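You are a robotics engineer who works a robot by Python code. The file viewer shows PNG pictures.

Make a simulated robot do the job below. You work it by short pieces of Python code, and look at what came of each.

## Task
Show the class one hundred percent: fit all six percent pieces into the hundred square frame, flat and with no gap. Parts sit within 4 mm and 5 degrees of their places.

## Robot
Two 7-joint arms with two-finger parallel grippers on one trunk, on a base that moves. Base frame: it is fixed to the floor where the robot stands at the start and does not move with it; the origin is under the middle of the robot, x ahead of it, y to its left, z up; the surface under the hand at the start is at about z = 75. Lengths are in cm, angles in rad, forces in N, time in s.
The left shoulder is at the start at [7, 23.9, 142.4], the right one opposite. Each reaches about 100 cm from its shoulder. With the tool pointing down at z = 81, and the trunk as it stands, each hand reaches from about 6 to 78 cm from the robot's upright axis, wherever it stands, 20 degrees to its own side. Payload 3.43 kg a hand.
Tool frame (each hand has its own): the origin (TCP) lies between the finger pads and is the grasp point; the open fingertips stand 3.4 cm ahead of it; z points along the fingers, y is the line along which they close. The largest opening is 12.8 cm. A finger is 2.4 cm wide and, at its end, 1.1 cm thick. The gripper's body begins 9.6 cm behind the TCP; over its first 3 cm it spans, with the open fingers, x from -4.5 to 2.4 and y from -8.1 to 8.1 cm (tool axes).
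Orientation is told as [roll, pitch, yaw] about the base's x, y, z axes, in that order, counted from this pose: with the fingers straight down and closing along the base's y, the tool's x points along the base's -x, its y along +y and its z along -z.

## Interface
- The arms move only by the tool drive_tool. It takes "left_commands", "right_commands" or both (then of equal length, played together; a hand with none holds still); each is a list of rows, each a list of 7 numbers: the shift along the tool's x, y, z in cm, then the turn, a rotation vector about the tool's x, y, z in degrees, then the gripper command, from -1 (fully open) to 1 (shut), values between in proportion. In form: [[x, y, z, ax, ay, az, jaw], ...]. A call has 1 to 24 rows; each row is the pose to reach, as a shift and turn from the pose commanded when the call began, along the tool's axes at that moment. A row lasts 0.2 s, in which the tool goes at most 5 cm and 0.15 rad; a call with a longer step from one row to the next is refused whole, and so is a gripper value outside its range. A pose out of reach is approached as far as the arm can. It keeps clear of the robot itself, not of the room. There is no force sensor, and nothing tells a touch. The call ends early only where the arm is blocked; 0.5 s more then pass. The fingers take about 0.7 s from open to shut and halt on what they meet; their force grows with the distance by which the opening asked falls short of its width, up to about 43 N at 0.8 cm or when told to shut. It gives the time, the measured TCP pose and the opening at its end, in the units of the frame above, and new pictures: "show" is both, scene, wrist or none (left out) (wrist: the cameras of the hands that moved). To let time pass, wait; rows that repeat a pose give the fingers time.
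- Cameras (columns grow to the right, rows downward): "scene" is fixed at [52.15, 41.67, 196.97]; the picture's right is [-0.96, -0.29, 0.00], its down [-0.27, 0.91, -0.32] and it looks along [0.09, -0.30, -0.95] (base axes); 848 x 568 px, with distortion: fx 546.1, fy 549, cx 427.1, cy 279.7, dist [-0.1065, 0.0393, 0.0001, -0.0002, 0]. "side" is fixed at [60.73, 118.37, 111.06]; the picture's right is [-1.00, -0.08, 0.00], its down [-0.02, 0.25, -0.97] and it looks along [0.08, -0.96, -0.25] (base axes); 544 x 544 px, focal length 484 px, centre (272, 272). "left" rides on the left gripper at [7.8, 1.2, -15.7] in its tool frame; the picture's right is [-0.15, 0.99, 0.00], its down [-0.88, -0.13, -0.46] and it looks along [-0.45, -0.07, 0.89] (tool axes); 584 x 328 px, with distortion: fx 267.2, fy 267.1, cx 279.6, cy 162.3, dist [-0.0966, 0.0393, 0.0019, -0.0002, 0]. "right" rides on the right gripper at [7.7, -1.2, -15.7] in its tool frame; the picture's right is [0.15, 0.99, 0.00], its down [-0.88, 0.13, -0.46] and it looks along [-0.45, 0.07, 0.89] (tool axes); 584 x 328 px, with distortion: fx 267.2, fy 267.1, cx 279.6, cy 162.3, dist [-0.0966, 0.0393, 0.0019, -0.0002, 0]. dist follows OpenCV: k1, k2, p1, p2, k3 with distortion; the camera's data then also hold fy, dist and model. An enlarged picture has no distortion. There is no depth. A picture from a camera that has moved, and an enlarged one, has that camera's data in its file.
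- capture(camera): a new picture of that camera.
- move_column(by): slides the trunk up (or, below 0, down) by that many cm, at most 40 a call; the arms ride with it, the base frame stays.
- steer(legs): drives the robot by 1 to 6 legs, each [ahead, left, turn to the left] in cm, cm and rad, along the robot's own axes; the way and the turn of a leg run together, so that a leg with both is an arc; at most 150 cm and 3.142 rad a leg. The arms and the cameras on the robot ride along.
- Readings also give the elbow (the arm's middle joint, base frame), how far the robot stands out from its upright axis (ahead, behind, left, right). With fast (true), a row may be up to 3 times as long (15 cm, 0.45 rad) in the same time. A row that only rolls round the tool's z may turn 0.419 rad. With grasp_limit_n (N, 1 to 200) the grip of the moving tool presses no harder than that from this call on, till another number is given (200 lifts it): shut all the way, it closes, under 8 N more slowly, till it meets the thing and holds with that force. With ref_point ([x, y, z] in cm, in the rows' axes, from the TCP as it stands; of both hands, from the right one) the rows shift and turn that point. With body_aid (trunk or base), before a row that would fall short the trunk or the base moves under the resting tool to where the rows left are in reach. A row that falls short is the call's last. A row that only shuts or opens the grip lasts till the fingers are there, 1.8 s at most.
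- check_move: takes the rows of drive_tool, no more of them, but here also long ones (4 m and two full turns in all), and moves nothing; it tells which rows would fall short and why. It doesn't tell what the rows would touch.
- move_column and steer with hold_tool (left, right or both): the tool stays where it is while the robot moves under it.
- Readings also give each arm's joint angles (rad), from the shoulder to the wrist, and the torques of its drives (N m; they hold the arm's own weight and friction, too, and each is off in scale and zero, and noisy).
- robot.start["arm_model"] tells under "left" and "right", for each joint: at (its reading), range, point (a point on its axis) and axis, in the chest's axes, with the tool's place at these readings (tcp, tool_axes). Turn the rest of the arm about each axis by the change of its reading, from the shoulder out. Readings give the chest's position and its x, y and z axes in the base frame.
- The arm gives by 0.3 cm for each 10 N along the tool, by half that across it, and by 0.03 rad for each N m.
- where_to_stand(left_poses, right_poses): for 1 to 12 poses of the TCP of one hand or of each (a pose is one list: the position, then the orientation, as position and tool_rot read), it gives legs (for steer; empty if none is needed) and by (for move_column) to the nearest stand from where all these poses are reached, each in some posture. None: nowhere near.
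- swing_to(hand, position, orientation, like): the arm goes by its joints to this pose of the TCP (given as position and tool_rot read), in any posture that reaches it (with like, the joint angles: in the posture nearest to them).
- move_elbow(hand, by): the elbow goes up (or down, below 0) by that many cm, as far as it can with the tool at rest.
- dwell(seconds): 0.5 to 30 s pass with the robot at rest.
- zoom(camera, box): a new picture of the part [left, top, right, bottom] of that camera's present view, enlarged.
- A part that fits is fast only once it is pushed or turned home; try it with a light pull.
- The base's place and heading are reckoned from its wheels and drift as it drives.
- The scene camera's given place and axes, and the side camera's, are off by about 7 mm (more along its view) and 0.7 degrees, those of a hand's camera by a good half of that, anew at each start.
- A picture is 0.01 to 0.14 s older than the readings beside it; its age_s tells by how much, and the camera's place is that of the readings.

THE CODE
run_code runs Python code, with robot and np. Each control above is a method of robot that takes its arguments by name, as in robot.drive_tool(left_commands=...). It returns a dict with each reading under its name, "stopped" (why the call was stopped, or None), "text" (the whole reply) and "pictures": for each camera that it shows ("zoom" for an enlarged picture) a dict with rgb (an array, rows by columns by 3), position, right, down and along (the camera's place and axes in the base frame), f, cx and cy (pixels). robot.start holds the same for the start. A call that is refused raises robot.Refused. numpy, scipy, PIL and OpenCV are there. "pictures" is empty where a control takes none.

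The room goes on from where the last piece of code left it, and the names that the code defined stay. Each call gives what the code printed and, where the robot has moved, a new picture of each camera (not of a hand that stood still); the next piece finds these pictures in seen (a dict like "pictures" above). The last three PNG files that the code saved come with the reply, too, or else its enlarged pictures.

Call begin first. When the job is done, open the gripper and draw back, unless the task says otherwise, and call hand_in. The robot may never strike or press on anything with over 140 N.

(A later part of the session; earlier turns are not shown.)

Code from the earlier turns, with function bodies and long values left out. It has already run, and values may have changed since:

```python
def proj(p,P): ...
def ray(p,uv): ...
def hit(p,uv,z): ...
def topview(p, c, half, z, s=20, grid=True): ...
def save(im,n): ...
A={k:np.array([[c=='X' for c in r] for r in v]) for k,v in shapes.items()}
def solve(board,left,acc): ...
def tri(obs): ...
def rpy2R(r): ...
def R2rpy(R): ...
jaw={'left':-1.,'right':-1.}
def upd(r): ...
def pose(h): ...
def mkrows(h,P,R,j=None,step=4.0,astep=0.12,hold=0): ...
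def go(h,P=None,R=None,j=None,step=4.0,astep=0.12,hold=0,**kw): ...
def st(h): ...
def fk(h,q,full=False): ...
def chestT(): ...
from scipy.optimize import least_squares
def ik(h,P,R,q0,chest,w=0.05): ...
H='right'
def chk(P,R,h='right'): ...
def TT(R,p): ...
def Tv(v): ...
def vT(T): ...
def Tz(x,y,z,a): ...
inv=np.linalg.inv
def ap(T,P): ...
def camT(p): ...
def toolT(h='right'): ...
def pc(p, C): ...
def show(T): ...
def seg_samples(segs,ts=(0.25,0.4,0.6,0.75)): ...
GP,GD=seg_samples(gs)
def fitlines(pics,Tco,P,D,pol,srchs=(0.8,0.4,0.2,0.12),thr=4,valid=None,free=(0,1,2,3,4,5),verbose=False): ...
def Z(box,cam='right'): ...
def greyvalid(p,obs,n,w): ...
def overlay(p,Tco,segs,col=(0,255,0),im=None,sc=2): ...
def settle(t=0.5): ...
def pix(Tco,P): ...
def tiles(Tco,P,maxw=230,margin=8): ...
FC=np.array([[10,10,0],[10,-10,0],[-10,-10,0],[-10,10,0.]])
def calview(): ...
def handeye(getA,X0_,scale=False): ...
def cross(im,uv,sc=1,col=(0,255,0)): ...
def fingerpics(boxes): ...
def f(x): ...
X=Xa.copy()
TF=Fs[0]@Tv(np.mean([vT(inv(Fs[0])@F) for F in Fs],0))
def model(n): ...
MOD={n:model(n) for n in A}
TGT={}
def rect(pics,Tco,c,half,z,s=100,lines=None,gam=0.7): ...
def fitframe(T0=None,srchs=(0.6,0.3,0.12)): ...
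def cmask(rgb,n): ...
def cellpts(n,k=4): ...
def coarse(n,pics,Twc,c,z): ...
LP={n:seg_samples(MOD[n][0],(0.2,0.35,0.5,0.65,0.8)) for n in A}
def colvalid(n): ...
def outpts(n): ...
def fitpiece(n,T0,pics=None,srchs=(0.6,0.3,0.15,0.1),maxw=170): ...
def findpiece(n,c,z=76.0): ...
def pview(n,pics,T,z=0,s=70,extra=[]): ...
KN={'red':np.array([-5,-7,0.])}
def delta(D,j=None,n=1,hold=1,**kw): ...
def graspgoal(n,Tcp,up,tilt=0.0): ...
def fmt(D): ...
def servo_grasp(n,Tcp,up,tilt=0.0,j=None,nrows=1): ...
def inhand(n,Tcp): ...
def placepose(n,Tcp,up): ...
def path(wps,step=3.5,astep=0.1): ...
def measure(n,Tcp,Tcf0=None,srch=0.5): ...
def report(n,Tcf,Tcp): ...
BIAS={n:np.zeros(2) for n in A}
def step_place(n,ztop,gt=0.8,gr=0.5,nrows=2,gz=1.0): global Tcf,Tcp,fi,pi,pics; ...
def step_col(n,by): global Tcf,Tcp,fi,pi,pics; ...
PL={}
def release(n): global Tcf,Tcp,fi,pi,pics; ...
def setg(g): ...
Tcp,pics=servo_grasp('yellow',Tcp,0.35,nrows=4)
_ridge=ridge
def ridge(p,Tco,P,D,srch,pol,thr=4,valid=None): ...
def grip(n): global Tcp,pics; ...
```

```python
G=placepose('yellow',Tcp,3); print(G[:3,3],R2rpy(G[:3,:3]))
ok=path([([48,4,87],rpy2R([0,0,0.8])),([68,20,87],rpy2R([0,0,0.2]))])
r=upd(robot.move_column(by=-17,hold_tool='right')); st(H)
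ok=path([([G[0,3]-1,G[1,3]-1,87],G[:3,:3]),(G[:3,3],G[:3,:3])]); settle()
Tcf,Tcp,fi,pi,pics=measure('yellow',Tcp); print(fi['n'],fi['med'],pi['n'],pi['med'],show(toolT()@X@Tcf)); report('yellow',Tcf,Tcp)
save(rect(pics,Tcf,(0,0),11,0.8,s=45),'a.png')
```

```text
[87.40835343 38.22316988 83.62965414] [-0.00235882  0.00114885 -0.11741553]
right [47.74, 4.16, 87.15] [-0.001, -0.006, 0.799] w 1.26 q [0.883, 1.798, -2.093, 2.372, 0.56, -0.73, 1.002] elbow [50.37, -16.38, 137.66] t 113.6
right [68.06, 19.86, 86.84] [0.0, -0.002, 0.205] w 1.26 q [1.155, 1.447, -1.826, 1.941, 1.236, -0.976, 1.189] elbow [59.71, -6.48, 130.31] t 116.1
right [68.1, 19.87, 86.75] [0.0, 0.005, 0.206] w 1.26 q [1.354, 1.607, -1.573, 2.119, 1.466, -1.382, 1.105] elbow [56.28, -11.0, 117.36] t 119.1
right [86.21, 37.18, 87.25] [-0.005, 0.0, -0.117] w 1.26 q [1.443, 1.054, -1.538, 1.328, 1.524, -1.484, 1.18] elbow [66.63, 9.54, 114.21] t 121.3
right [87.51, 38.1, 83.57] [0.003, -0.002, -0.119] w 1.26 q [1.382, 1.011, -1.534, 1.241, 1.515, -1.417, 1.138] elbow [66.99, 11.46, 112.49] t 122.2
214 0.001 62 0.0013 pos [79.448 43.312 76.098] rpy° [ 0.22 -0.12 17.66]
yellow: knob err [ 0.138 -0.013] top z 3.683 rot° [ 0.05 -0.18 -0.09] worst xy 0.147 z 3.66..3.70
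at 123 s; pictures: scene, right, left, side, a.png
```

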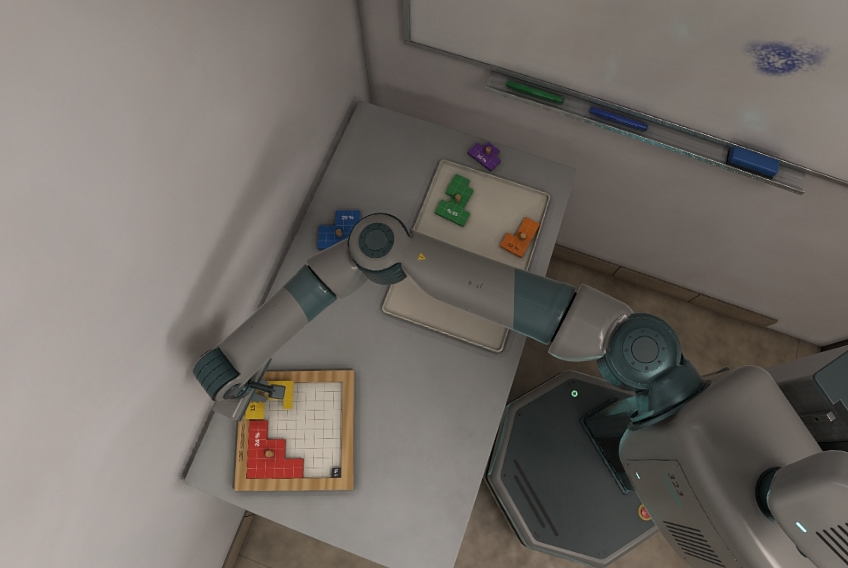

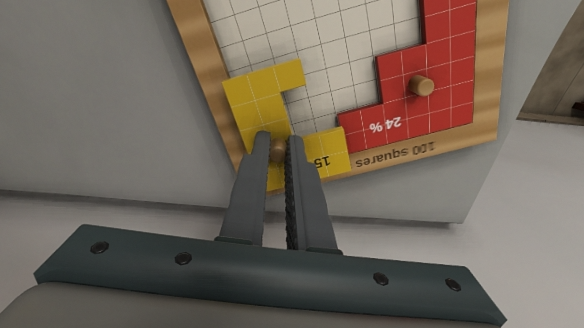

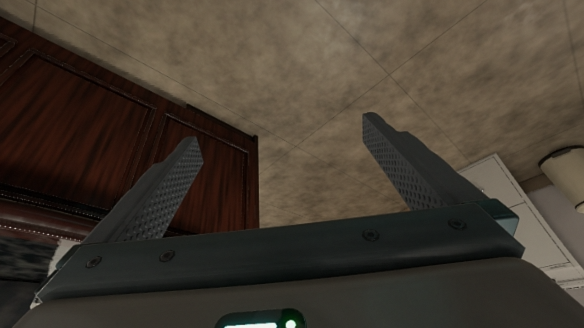

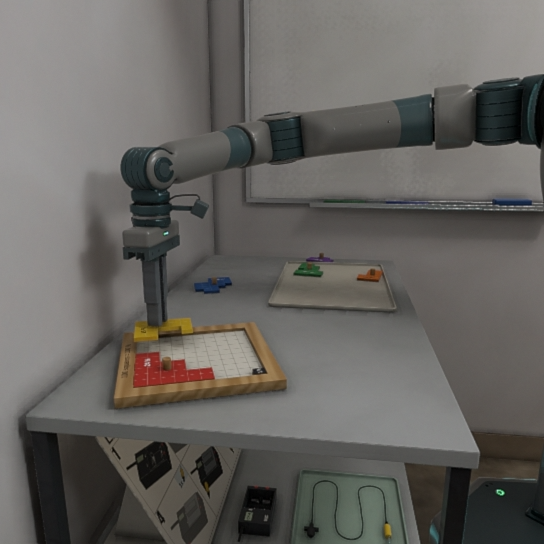

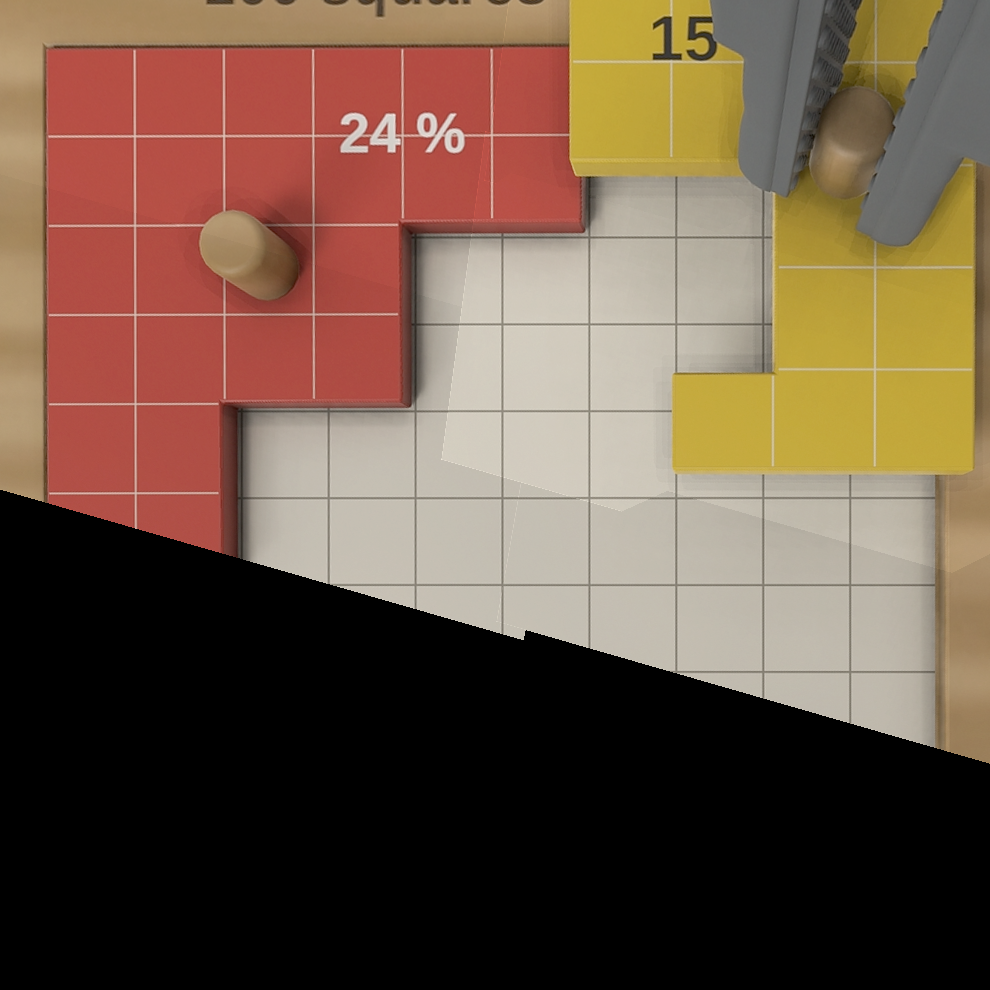

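```python
def err(n):
    E=inv(Tcf)@Tcp; d=ap(E,outpts(n))-ap(TGT[n],outpts(n)); return d
BIAS['yellow']=np.array([-0.08,0.0])
step_place('yellow',2.5,nrows=3); step_place('yellow',2.05); step_place('yellow',1.85); step_place('yellow',1.72)
d=err('yellow'); print(d.min(0),d.max(0))
save(rect(pics,Tcf,(4,-4),7,0.8,s=45),'a.png')
```

```text
cmd d [ 0.16  -0.059  1.182] r° [ 0.06  0.07 -0.05] fit 211 0.001 62 0.0012 grip z 3.785 [1.361, 1.007, -1.532, 1.234, 1.51, -1.396, 1.136]
yellow: knob err [ 0.033 -0.05 ] top z 2.433 rot° [ 0.04 -0.16 -0.09] worst xy 0.057 z 2.42..2.45
  cmd d [0.096 0.002 0.383] r° [ 0.05  0.06 -0.04] fit 214 0.0012 62 0.0011 grip z 3.785 [1.354, 1.007, -1.532, 1.236, 1.508, -1.389, 1.138]
yellow: knob err [-0.067 -0.015] top z 2.064 rot° [ 0.06 -0.18 -0.08] worst xy 0.070 z 2.04..2.08
  cmd d [0.01  0.01  0.214] r° [ 0.06  0.07 -0.04] fit 206 0.001 62 0.0012 grip z 3.786 [1.351, 0.998, -1.532, 1.22, 1.515, -1.393, 1.127]
yellow: knob err [-0.065 -0.009] top z 1.802 rot° [ 0.08  0.35 -0.08] worst xy 0.069 z 1.77..1.84
  cmd d [ 0.025 -0.001  0.083] r° [-0.04 -0.18 -0.04] fit 206 0.0011 62 0.0013 grip z 3.785 [1.349, 1.004, -1.532, 1.23, 1.508, -1.388, 1.136]
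yellow: knob err [-0.061 -0.015] top z 1.766 rot° [ 0.04 -0.09 -0.09] worst xy 0.065 z 1.75..1.78
[-0.06482061 -0.02102296  1.75462577] [-0.05183958 -0.00478481  1.77552378]
at 128 s; pictures: scene, right, side, a.png
```

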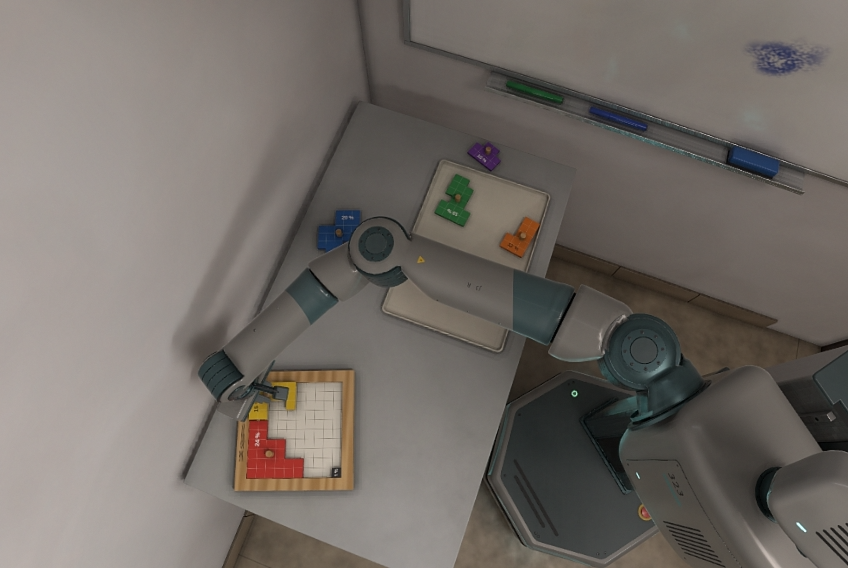

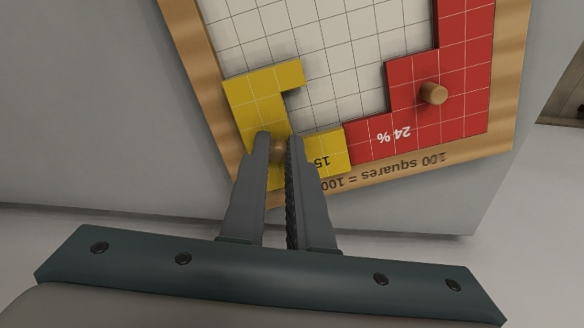

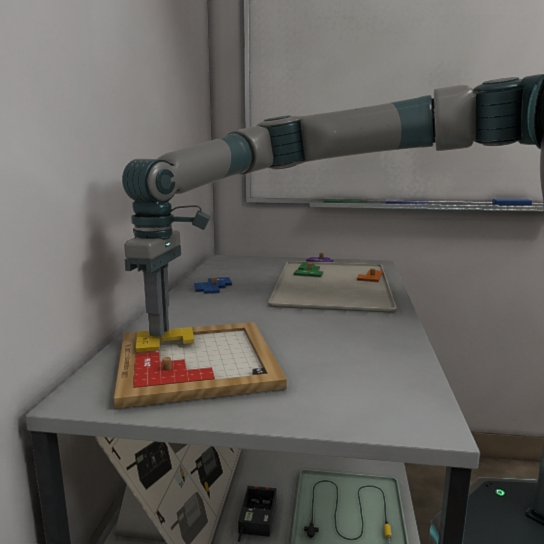

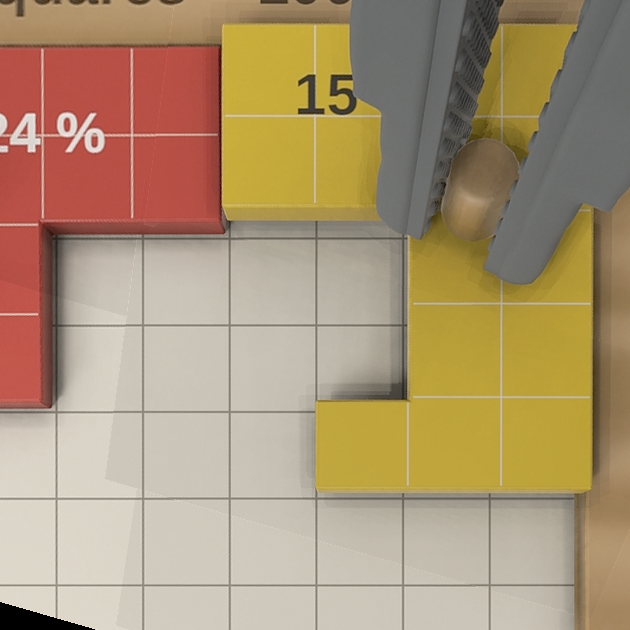

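```python
def descend(n,zs,**kw):
    for z in zs:
        T0=X@Tcp; step_place(n,z,**kw); T1=X@Tcp
        slip=ap(T0,KN[n])[2]-ap(T1,KN[n])[2]; tilt=np.degrees(np.linalg.norm(T0[:3,2]-T1[:3,2])); zt=ap(inv(Tcf)@Tcp,KN[n])[2]
        if slip>0.04 or tilt>0.6 or zt>z+0.16:
            print('CONTACT? slip %.3f tilt %.2f lag %.2f'%(slip,tilt,zt-z)); return False
    return True
ok=descend('yellow',[1.42])
if ok:
    BIAS['yellow']=np.array([0.01,-0.03]); ok=descend('yellow',[1.15,0.97,0.85])
save(rect(pics,Tcf,(4,-4),7,0.8,s=45),'a.png')
```

```text
cmd d [0.017 0.007 0.346] r° [ 0.04  0.03 -0.05] fit 204 0.001 62 0.0012 grip z 3.785 [1.344, 0.998, -1.532, 1.227, 1.506, -1.381, 1.136]
yellow: knob err [-0.059  0.114] top z 1.378 rot° [ 0.01 -0.06 -0.08] worst xy 0.122 z 1.37..1.38
  cmd d [-0.1   -0.08   0.228] r° [ 0.02  0.03 -0.04] fit 223 0.0011 62 0.0012 grip z 3.785 [1.34, 0.998, -1.531, 1.22, 1.506, -1.379, 1.129]
yellow: knob err [ 0.043 -0.041] top z 1.201 rot° [ 0.03 -0.   -0.07] worst xy 0.049 z 1.20..1.20
  cmd d [ 0.028 -0.002  0.231] r° [ 0.01 -0.01 -0.03] fit 231 0.001 62 0.0013 grip z 3.785 [1.337, 0.997, -1.531, 1.216, 1.504, -1.375, 1.129]
yellow: knob err [ 0.044 -0.01 ] top z 0.946 rot° [ 0.   -0.01 -0.06] worst xy 0.050 z 0.94..0.95
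  cmd d [ 0.018 -0.025  0.096] r° [ 0.    0.   -0.03] fit 215 0.0008 62 0.0012 grip z 3.785 [1.335, 0.998, -1.531, 1.222, 1.504, -1.374, 1.133]
yellow: knob err [-0.056 -0.007] top z 0.911 rot° [ 0.   -0.05 -0.08] worst xy 0.060 z 0.91..0.91
at 133 s; pictures: scene, right, side, a.png
```

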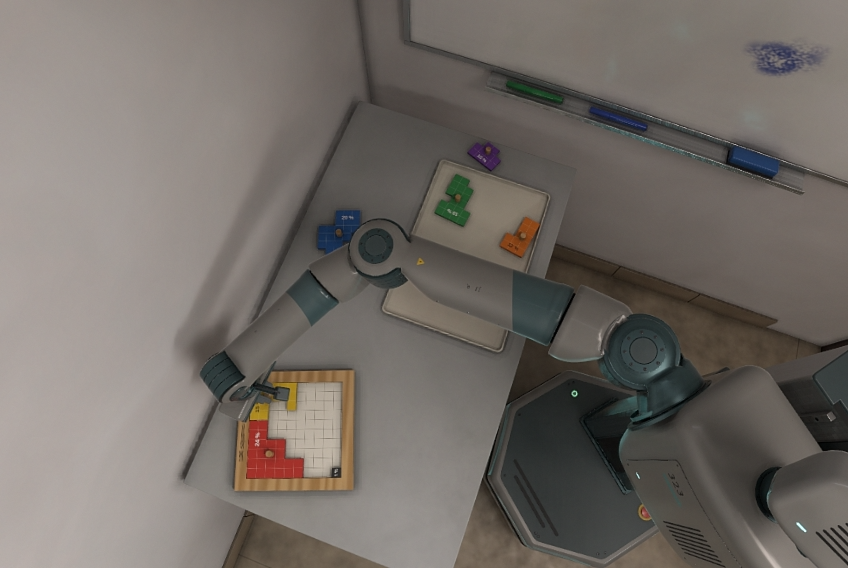

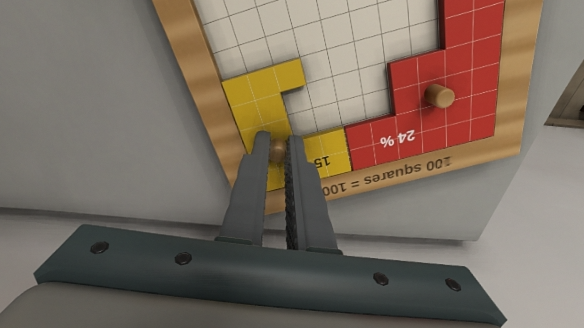

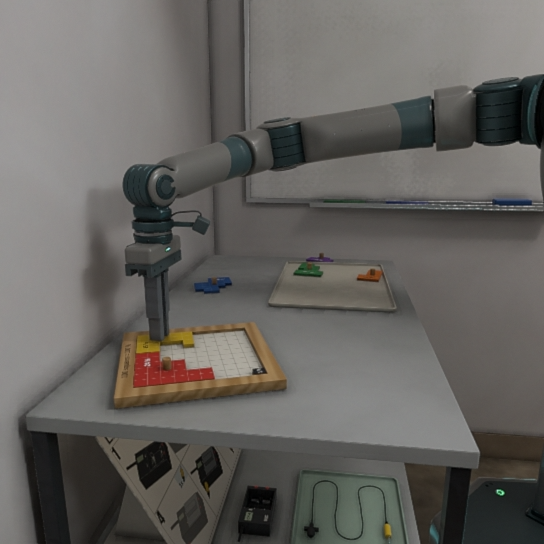

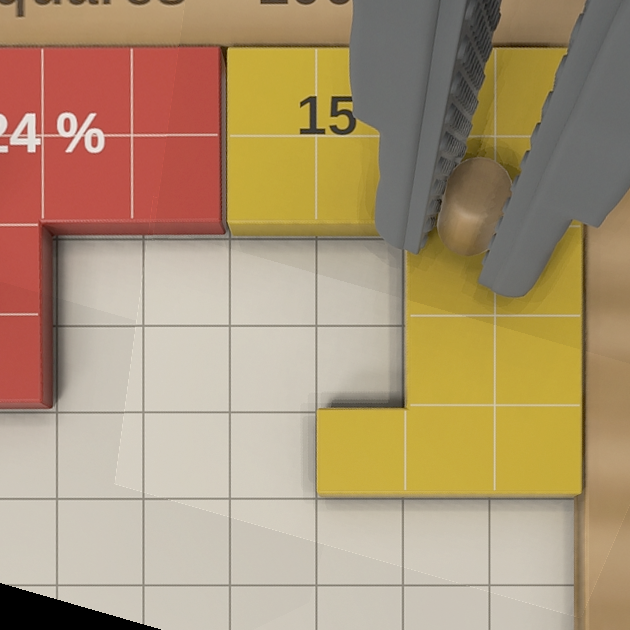

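```python
def trim(n,z=0.84,tol=0.035,tries=6):
    for i in range(tries):
        d=err(n)[:,:2]-BIAS[n]
        if np.abs(d).max()<tol and err(n)[:,2].mean()<0.93: return True
        step_place(n,z,gt=0.6)
    return np.abs(err(n)[:,:2]-BIAS[n]).max()<tol
print(trim('yellow',tol=0.04))
release('yellow')
save(rect(pics,Tcf,(0,0),11,0.8,s=45),'a.png')
```

```text
cmd d [-0.043  0.005  0.071] r° [ 0.01  0.02 -0.04] fit 214 0.0008 62 0.0012 grip z 3.786 [1.335, 0.997, -1.531, 1.216, 1.504, -1.375, 1.127]
yellow: knob err [-0.002 -0.059] top z 0.891 rot° [-0.05  0.06 -0.04] worst xy 0.062 z 0.88..0.90
True
released w 2.93
yellow: knob err [-0.    -0.061] top z 0.880 rot° [-0.1   0.23 -0.07] worst xy 0.066 z 0.85..0.91
yellow: knob err [-0.    -0.059] top z 0.889 rot° [-0.03  0.32 -0.05] worst xy 0.063 z 0.86..0.92
frame pos [79.32  43.363 76.078] rpy° [ 0.16 -0.05 17.65]
at 138 s; pictures: scene, right, side, a.png
```

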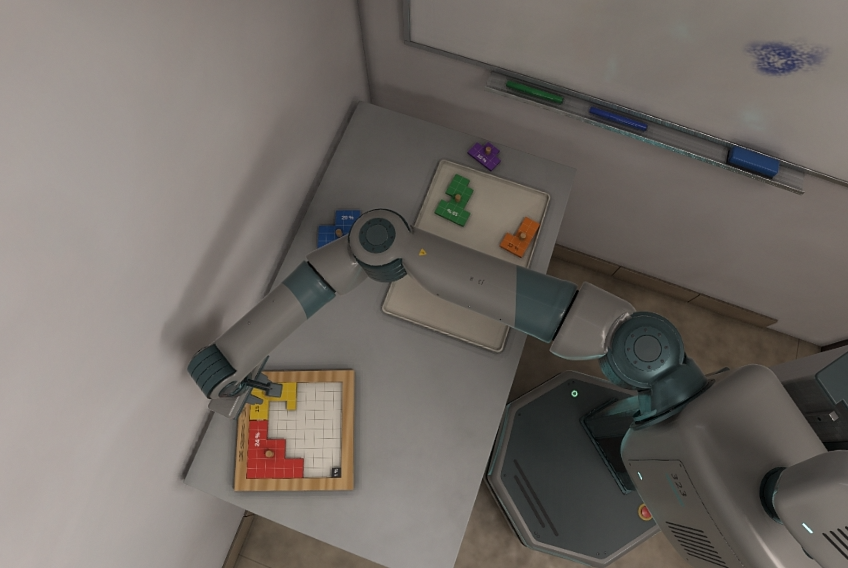

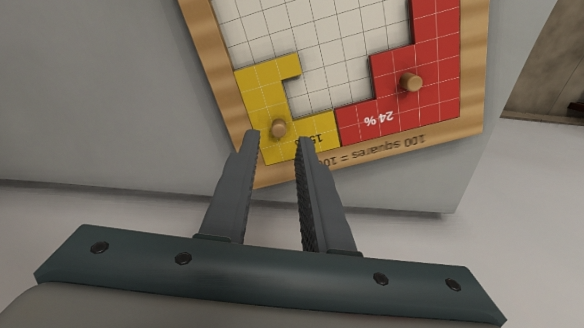

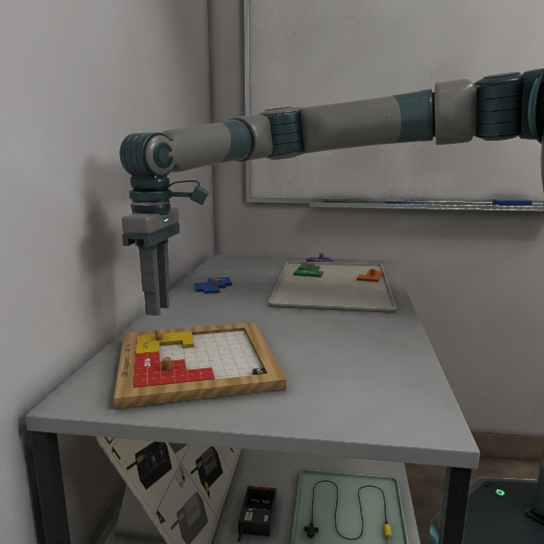

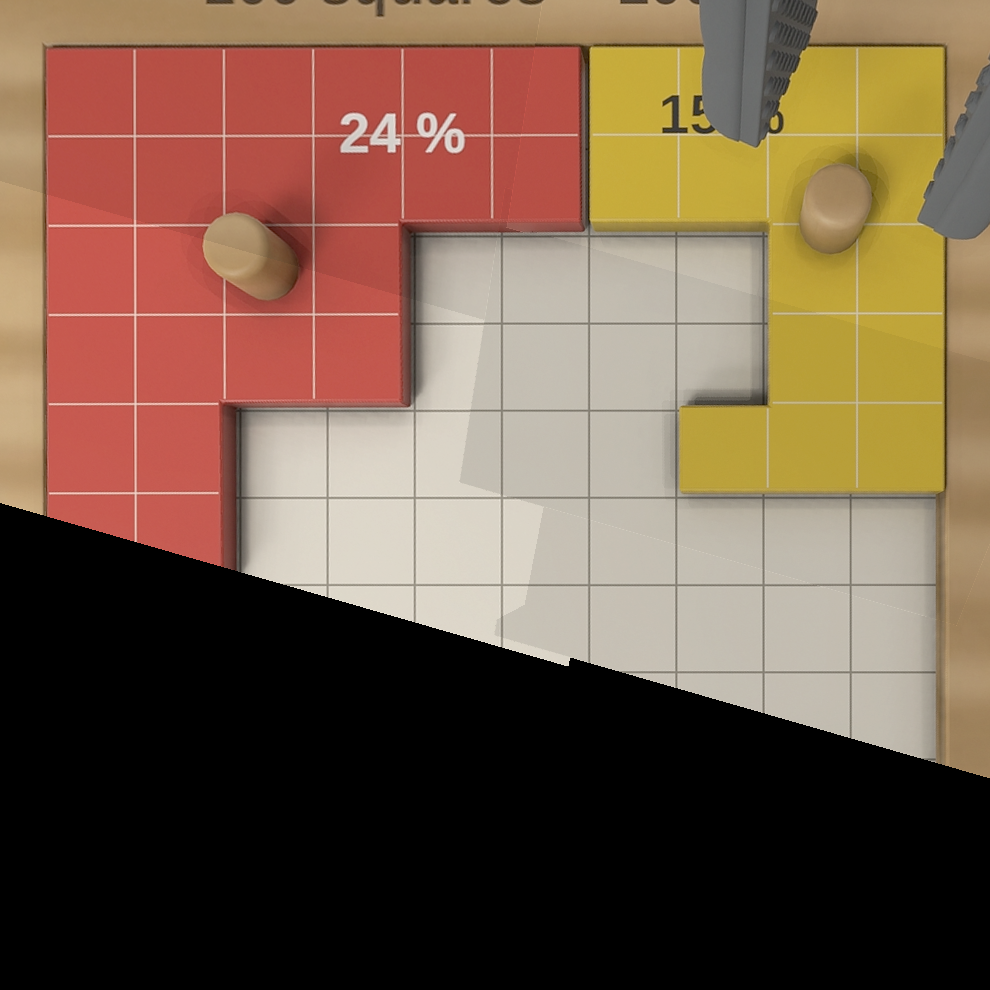

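```python
def survey(P,y,tilt=0,j=-1):
    ok=path([(P,rpy2R([0,-tilt,y]))])
    if abs(jaw[H]-j)>0.01: go(H,j=j,hold=2)
    settle(); T0=inv(toolT()@X)@TF
    pics=tiles(T0,FC,150)
    Tcf,fi=fitlines(pics,T0,GP,GD,-1,srchs=(0.5,0.25,0.12),valid=greyvalid); print('frame',show(toolT()@X@Tcf),fi['n'],fi['med'])
    return Tcf,pics
vw=[(Tcf,pics)]
vw.append(survey([84,40,86],1.1)); vw.append(survey([80,42,97],0.3))
LP0={n:seg_samples(MOD[n][0],(0.2,0.35,0.5,0.65,0.8)) for n in A}
def bundle(n,vw,fixz=None):
    P,D=LP0[n]; h,w=A[n].shape; c=np.array([-h,-w,0.]); O=[]
    for Tcf_,pcs in vw:
        for p in pcs:
            i,o,nn=ridge(p,Tcf_@PL[n],*LP[n],0.12,1,4,colvalid(n))
            if len(i): O.append((Tcf_,p,i,o,nn))
    def f(x):
        Q=(P-c)*[x[4],x[5],1]; T=Tz(x[0],x[1],x[2] if fixz is None else fixz,0)@TGT[n]@Tz(*c,x[3])
        return np.concatenate([((pc(p,ap(Tc@T,Q[i]))-o)*nn).sum(1)/p['f']*np.linalg.norm(Tc[:3,3]) for Tc,p,i,o,nn in O])
    s=least_squares(f,[0,0,0.8,0,0.99,0.99],loss='cauchy',f_scale=0.006,x_scale=[1,1,1,.1,.1,.1])
    x=s.x; print(n,'xy',x[:2].round(3),'z %.3f yaw %.2f sx %.4f sy %.4f'%(x[2],np.degrees(x[3]),x[4],x[5]),'inset',round(h*(1-x[4]),3),round(w*(1-x[5]),3),len(s.fun),np.median(np.abs(s.fun)).round(4))
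    return x
for n in PL: bundle(n,vw); bundle(n,vw,0.81)
save(rect(vw[2][1],vw[2][0],(0,0),11,0.8,s=50),'a.png')
```

```text
right [84.14, 40.11, 85.86] [-0.002, 0.006, 1.102] w 2.93 q [1.381, 1.016, -1.496, 1.368, 1.487, -1.468, 0.038] elbow [66.95, 11.03, 113.55] t 141.0
frame pos [79.464 43.374 76.069] rpy° [ 0.01 -0.04 17.74] 439 0.0012
right [80.13, 41.98, 96.89] [-0.002, 0.002, 0.303] w 12.81 q [1.546, 1.035, -1.457, 1.531, 1.553, -1.662, 0.979] elbow [67.04, 10.35, 117.67] t 145.3
frame pos [79.484 43.51  75.999] rpy° [ 0.08 -0.   17.81] 537 0.0013
red xy [0.011 0.021] z 0.818 yaw 0.13 sx 0.9914 sy 0.9913 inset 0.052 0.052 539 0.0013
red xy [0.013 0.023] z 0.937 yaw 0.13 sx 0.9917 sy 0.9916 inset 0.05 0.05 539 0.0016
yellow xy [ 0.026 -0.064] z 0.799 yaw -0.03 sx 0.9921 sy 0.9922 inset 0.032 0.039 356 0.0013
yellow xy [ 0.022 -0.064] z 0.597 yaw -0.03 sx 0.9918 sy 0.9918 inset 0.033 0.041 356 0.0016
at 146 s; pictures: scene, right, side, a.png
```

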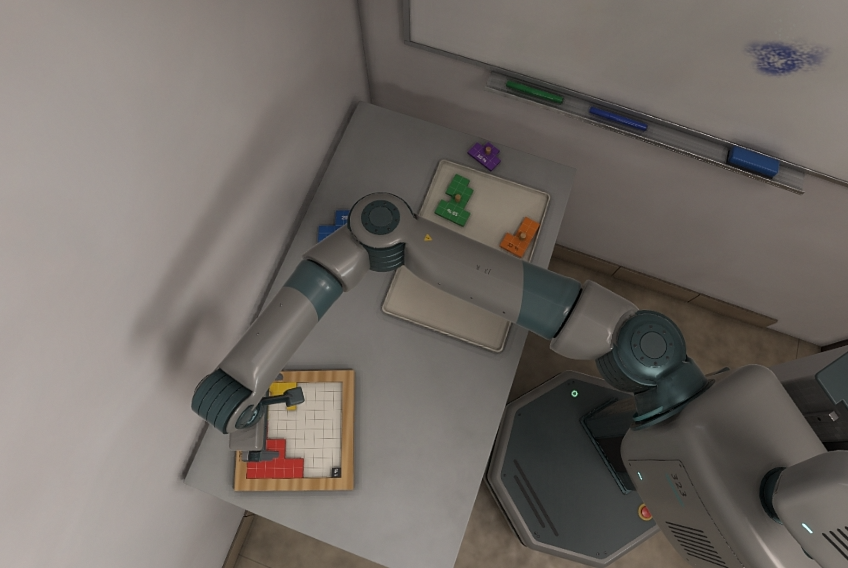

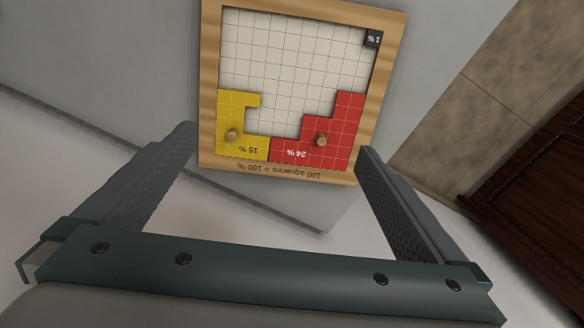

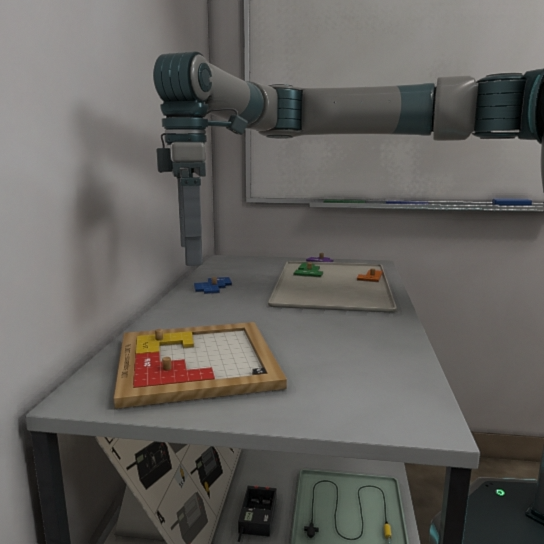

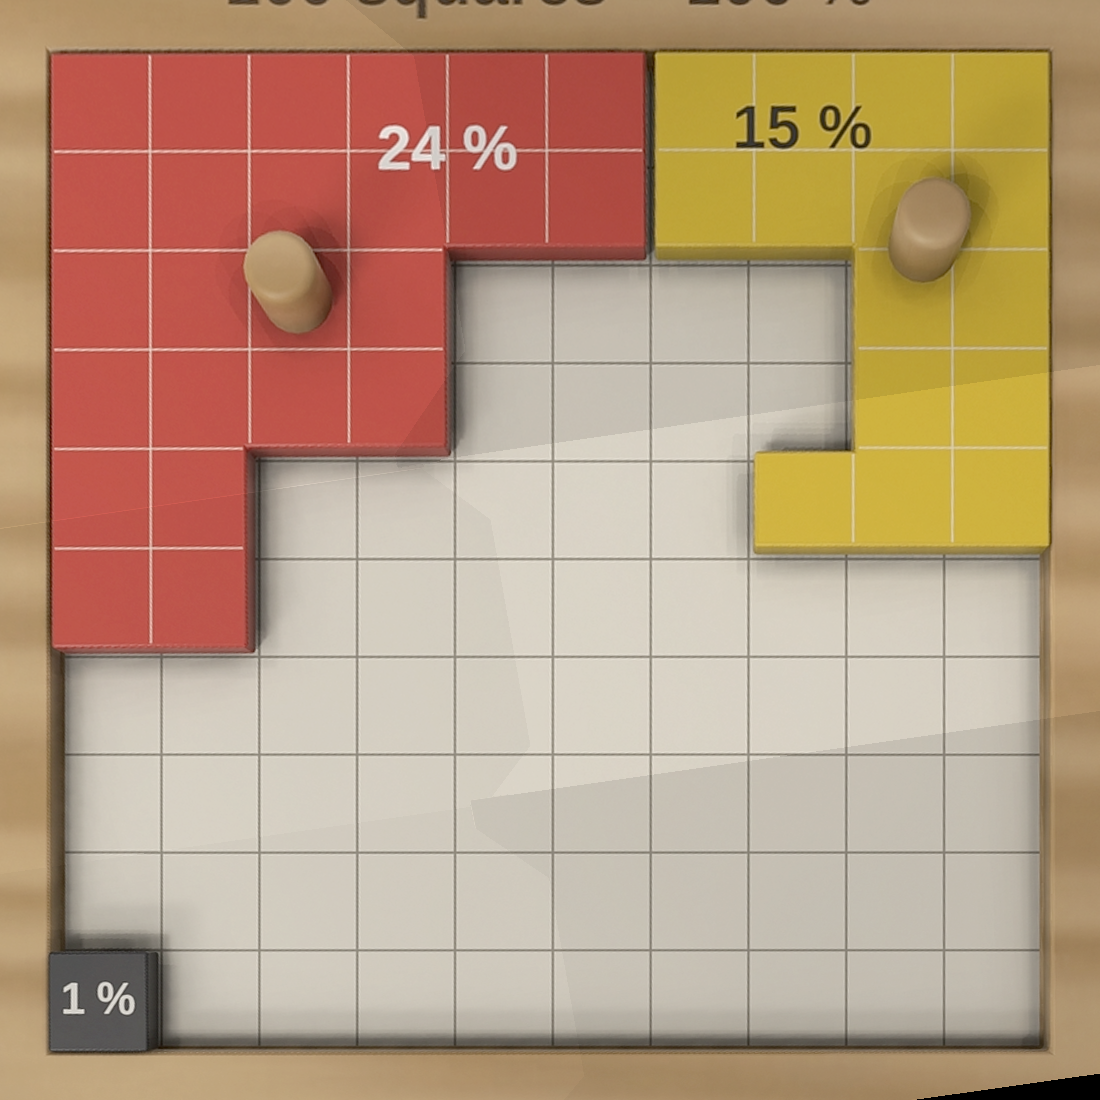

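```python
for n in A:
    P,D=LP0[n]; h,w=A[n].shape; c=np.array([-h,-w,0.]); LP[n]=(c+(P-c)*0.9918,D)
def poseP(n,x): 
    h,w=A[n].shape; c=np.array([-h,-w,0.]); return Tz(x[0],x[1],0.81,0)@TGT[n]@Tz(*c,x[3])@Tz(*(-c),0)
PL['red']=poseP('red',[0.012,0.022,0,np.radians(0.13)]); PL['yellow']=poseP('yellow',[0.024,-0.064,0,np.radians(-0.03)])
ok=path([([72,10,90],rpy2R([0,0,0.5])),([61,-19,85.5],rpy2R([0,0,0.75]))]); settle()
Tcp,info,pics=findpiece('green',(61,-19.5))
save(pview('green',pics,Tcp,s=85),'a.png'); print('cam in piece',inv(Tcp)[:3,3])
```

```text
right [71.71, 10.04, 90.04] [0.009, 0.001, 0.498] w 12.81 q [1.314, 1.789, -1.478, 1.993, 1.562, -1.396, 0.496] elbow [50.87, -16.43, 119.22] t 148.3
right [61.02, -19.13, 85.42] [-0.002, -0.002, 0.745] w 12.81 q [1.325, 2.311, -1.792, 1.829, 1.637, -1.134, -0.473] elbow [30.26, -24.49, 123.23] t 150.7
green coarse pos [ 65.028 -14.249  76.   ] rpy° [ -0.   0. -12.] 
  fine pos [ 64.958 -14.01   75.992] rpy° [ -0.04   0.02 -11.1 ] 123 0.0009
cam in piece [ -7.17403197 -13.27066407  25.18581775]
at 151 s; pictures: scene, right, side, a.png
```

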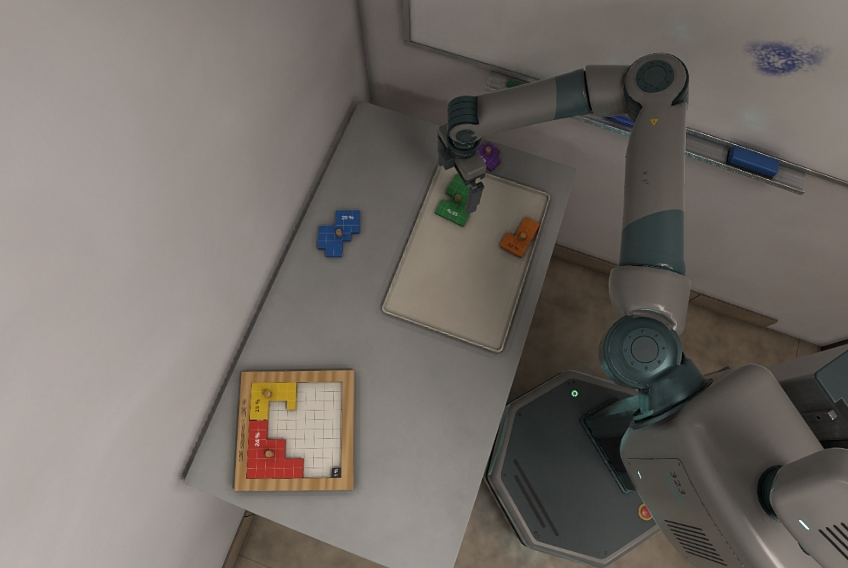

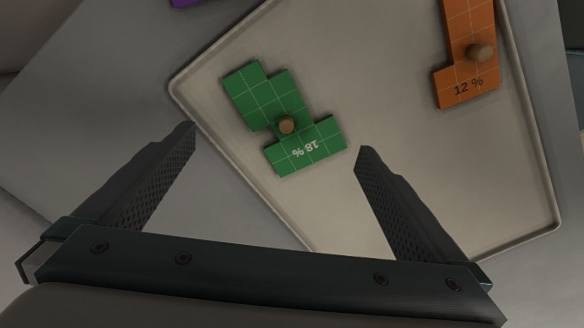

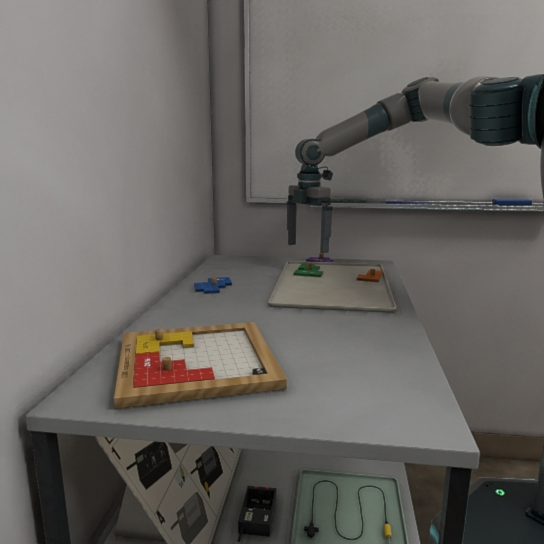

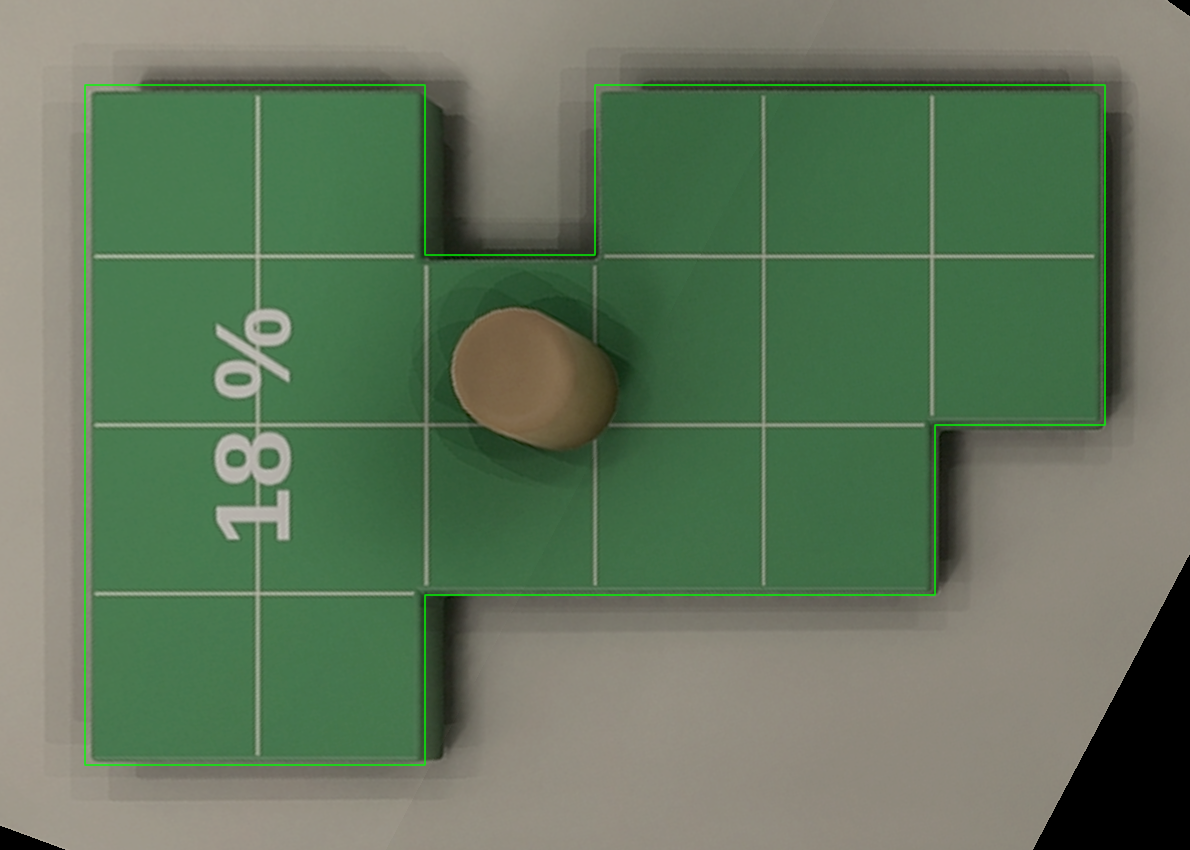

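```python
KN['green']=np.array([-3.61,-5.58,0])
def approach(n,tilt=0.0):
    global Tcp,pics
    r=delta(np.eye(4),j=0.5,hold=3,grasp_limit_n=200)
    Tcp,pics=servo_grasp(n,Tcp,2.6,tilt,nrows=4)
    Tcp,pics=servo_grasp(n,Tcp,0.35,tilt,nrows=4)
    e=vT(graspgoal(n,Tcp,0.35,tilt))
    return np.abs(e[:3]).max()<0.17
ok=approach('green'); print(ok)
if ok: grip('green')
```

```text
moved d [0.237 0.707 3.429] r° [-0.28  0.16  0.  ] | left d [-0.029 -0.079  0.062] r° [-0.12 -0.15 -0.  ] 97 0.0009 [60.36, -18.73, 82.2] 3.17
moved d [-0.035 -0.074  2.312] r° [-0.12 -0.15 -0.  ] | left d [-0.07  -0.054  0.021] r° [-0.12 -0.2  -0.  ] 118 0.0012 [60.31, -18.75, 79.74] 3.17
True
knob in tool [-0.045 -0.006  3.772] normal [ 0.36 -0.04] yaw -126.4 117 0.0011 w 1.26
knob in tool [-0.045 -0.006  3.773] normal [ 0.37 -0.05] yaw -126.41 115 0.0011 w 1.26
right [60.48, -18.71, 83.83] [0.003, 0.007, 0.745] w 1.26 q [1.323, 2.304, -1.827, 1.845, 1.62, -1.108, -0.45] elbow [30.93, -24.09, 122.62] t 162.0
at 162 s; pictures: scene, right, side, a.png
```

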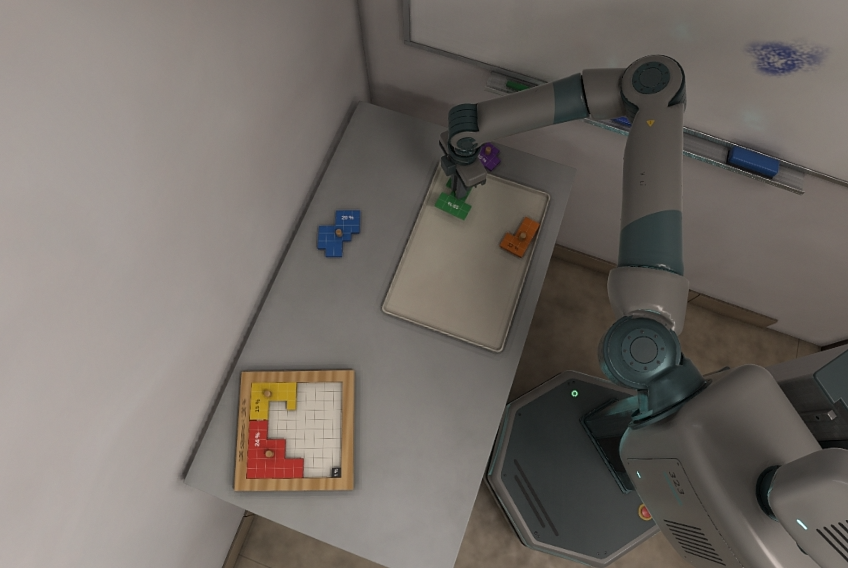

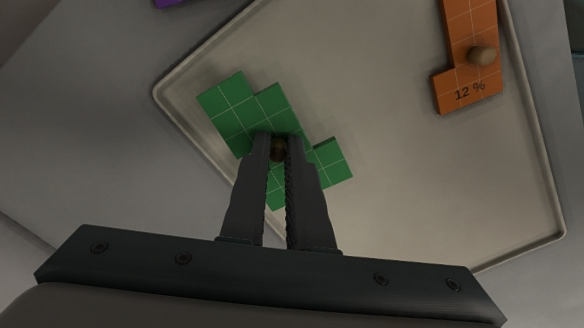

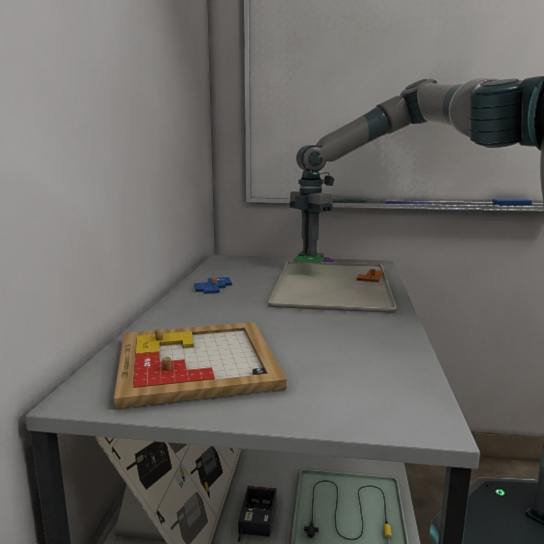

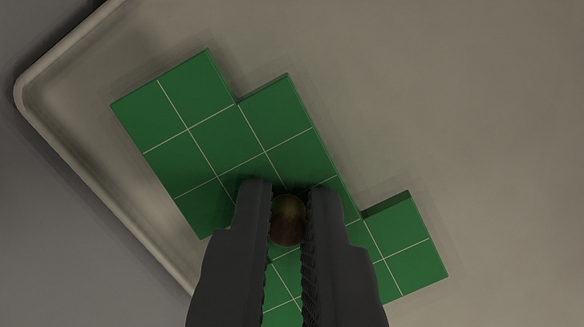

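```python
def framefit(pics,T0,srchs=(0.5,0.25,0.12),skip=()):
    sets=[(GP,GD,-1,greyvalid,'grid')]+[(ap(PL[m],LP[m][0]),LP[m][1]@PL[m][:3,:3].T,1,colvalid(m),m) for m in PL if m not in skip]
    T=T0
    for sr in srchs:
        O=[(p,P,nm)+ridge(p,T,P,D,sr,pol,4,val) for p in pics for P,D,pol,val,nm in sets]
        O=[o for o in O if len(o[3])]
        def f(v):
            Tn=T@Tv(v); return np.concatenate([((pc(p,ap(Tn,P[i]))-o)*nn).sum(1)/p['f']*np.linalg.norm(T[:3,3]) for p,P,nm,i,o,nn in O])
        s=least_squares(f,np.zeros(6),loss='cauchy',f_scale=max(0.008,sr/12),x_scale=[1,1,1,.1,.1,.1]); res=s.fun; T=T@Tv(s.x)
    names=np.concatenate([[o[2]]*len(o[3]) for o in O])
    return T,dict(n=len(res),med={k:(int((names==k).sum()),float(np.median(np.abs(res[names==k])).round(3))) for k in dict.fromkeys(names.tolist())})
def measure(n,Tcp,Tcf0=None,srch=0.5):
    Tcf0=inv(toolT()@X)@TF if Tcf0 is None else Tcf0
    pics=tiles(Tcf0,FC,200)
    Tcf,fi=framefit(pics,Tcf0,(srch,0.25,0.12),skip=(n,))
    Tcp,pi,pp=fitpiece(n,Tcp,srchs=(0.3,0.15,0.1))
    return Tcf,Tcp,fi,pi,pics+pp
def hover(n):
    global Tcf,Tcp,fi,pi,pics
    G=placepose(n,Tcp,3.2); print(G[:3,3],R2rpy(G[:3,:3]))
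    ok=path([([G[0,3],G[1,3],87],G[:3,:3]),(G[:3,3],G[:3,:3])]); settle()
    Tcf,Tcp,fi,pi,pics=measure(n,Tcp); print(fi['n'],fi['med'],pi['n'],pi['med'],show(toolT()@X@Tcf)); report(n,Tcf,Tcp)
    return ok
ok=path([([61,-18,87],rpy2R([0,0,0.75])),([73,12,87],rpy2R([0,0,0.2]))])
if ok and hover('green'):
    BIAS['green']=np.array([0.018,-0.02])
    step_place('green',2.6,nrows=3); step_place('green',2.1); step_place('green',1.88); step_place('green',1.73)
    d=err('green'); print(d.min(0),d.max(0))
    save(rect(pics,Tcf,(0,0),11,0.8,s=45),'a.png')
```

```text
right [60.86, -17.86, 87.13] [-0.004, -0.001, 0.753] w 1.26 q [1.285, 2.321, -1.733, 1.874, 1.653, -1.157, -0.447] elbow [29.95, -24.05, 124.02] t 162.7
right [73.24, 11.76, 87.27] [0.002, -0.001, 0.202] w 1.26 q [1.201, 1.731, -1.419, 1.953, 1.543, -1.344, 0.815] elbow [52.67, -14.19, 118.5] t 165.3
[80.57083207 41.27921078 83.82362168] [-0.00013038  0.00666242 -0.32756951]
right [80.35, 41.45, 87.05] [0.002, 0.005, -0.328] w 1.26 q [1.353, 1.037, -1.398, 1.518, 1.464, -1.545, 1.587] elbow [66.88, 10.14, 111.9] t 167.8
right [80.45, 41.32, 83.85] [0.003, 0.005, -0.327] w 1.26 q [1.3, 1.028, -1.415, 1.492, 1.442, -1.477, 1.573] elbow [66.7, 10.3, 111.04] t 168.5
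471 {'grid': (288, 0.001), 'yellow': (18, 0.002), 'red': (165, 0.002)} 124 0.0011 pos [79.338 43.388 76.086] rpy° [-0.01  0.04 17.72]
green: knob err [0.024 0.035] top z 3.961 rot° [ 0.12 -0.12 -0.04] worst xy 0.040 z 3.94..3.98
  cmd d [-0.031 -0.034  1.361] r° [ 0.08  0.01 -0.02] fit 492 {'grid': (289, 0.002), 'yellow': (23, 0.002), 'red': (180, 0.002)} 124 0.0012 grip z 3.773 [1.276, 1.021, -1.417, 1.478, 1.433, -1.456, 1.566]
green: knob err [0.024 0.007] top z 2.517 rot° [ 0.09  0.03 -0.02] worst xy 0.025 z 2.51..2.52
  cmd d [-0.01  -0.018  0.417] r° [ 0.03 -0.04 -0.01] fit 496 {'grid': (292, 0.002), 'yellow': (23, 0.002), 'red': (181, 0.001)} 124 0.0012 grip z 3.773 [1.271, 1.021, -1.419, 1.475, 1.431, -1.449, 1.564]
green: knob err [ 0.014 -0.07 ] top z 2.132 rot° [ 0.08  0.02 -0.02] worst xy 0.072 z 2.13..2.14
  cmd d [0.021 0.036 0.253] r° [ 0.03 -0.03 -0.01] fit 498 {'grid': (293, 0.001), 'yellow': (26, 0.001), 'red': (179, 0.002)} 124 0.0012 grip z 3.773 [1.267, 1.018, -1.419, 1.47, 1.428, -1.443, 1.562]
green: knob err [ 0.085 -0.004] top z 1.865 rot° [ 0.06  0.   -0.03] worst xy 0.087 z 1.86..1.87
  cmd d [ 0.036 -0.04   0.135] r° [ 0.02 -0.02 -0.01] fit 494 {'grid': (284, 0.002), 'yellow': (25, 0.001), 'red': (185, 0.002)} 124 0.0012 grip z 3.773 [1.264, 1.019, -1.419, 1.473, 1.428, -1.442, 1.564]
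green: knob err [-0.025 -0.08 ] top z 1.731 rot° [ 0.08  0.   -0.03] worst xy 0.082 z 1.73..1.74
[-0.0265123  -0.08243745  1.72508996] [-0.02295002 -0.07708751  1.73654845]
at 175 s; pictures: scene, right, side, a.png
```

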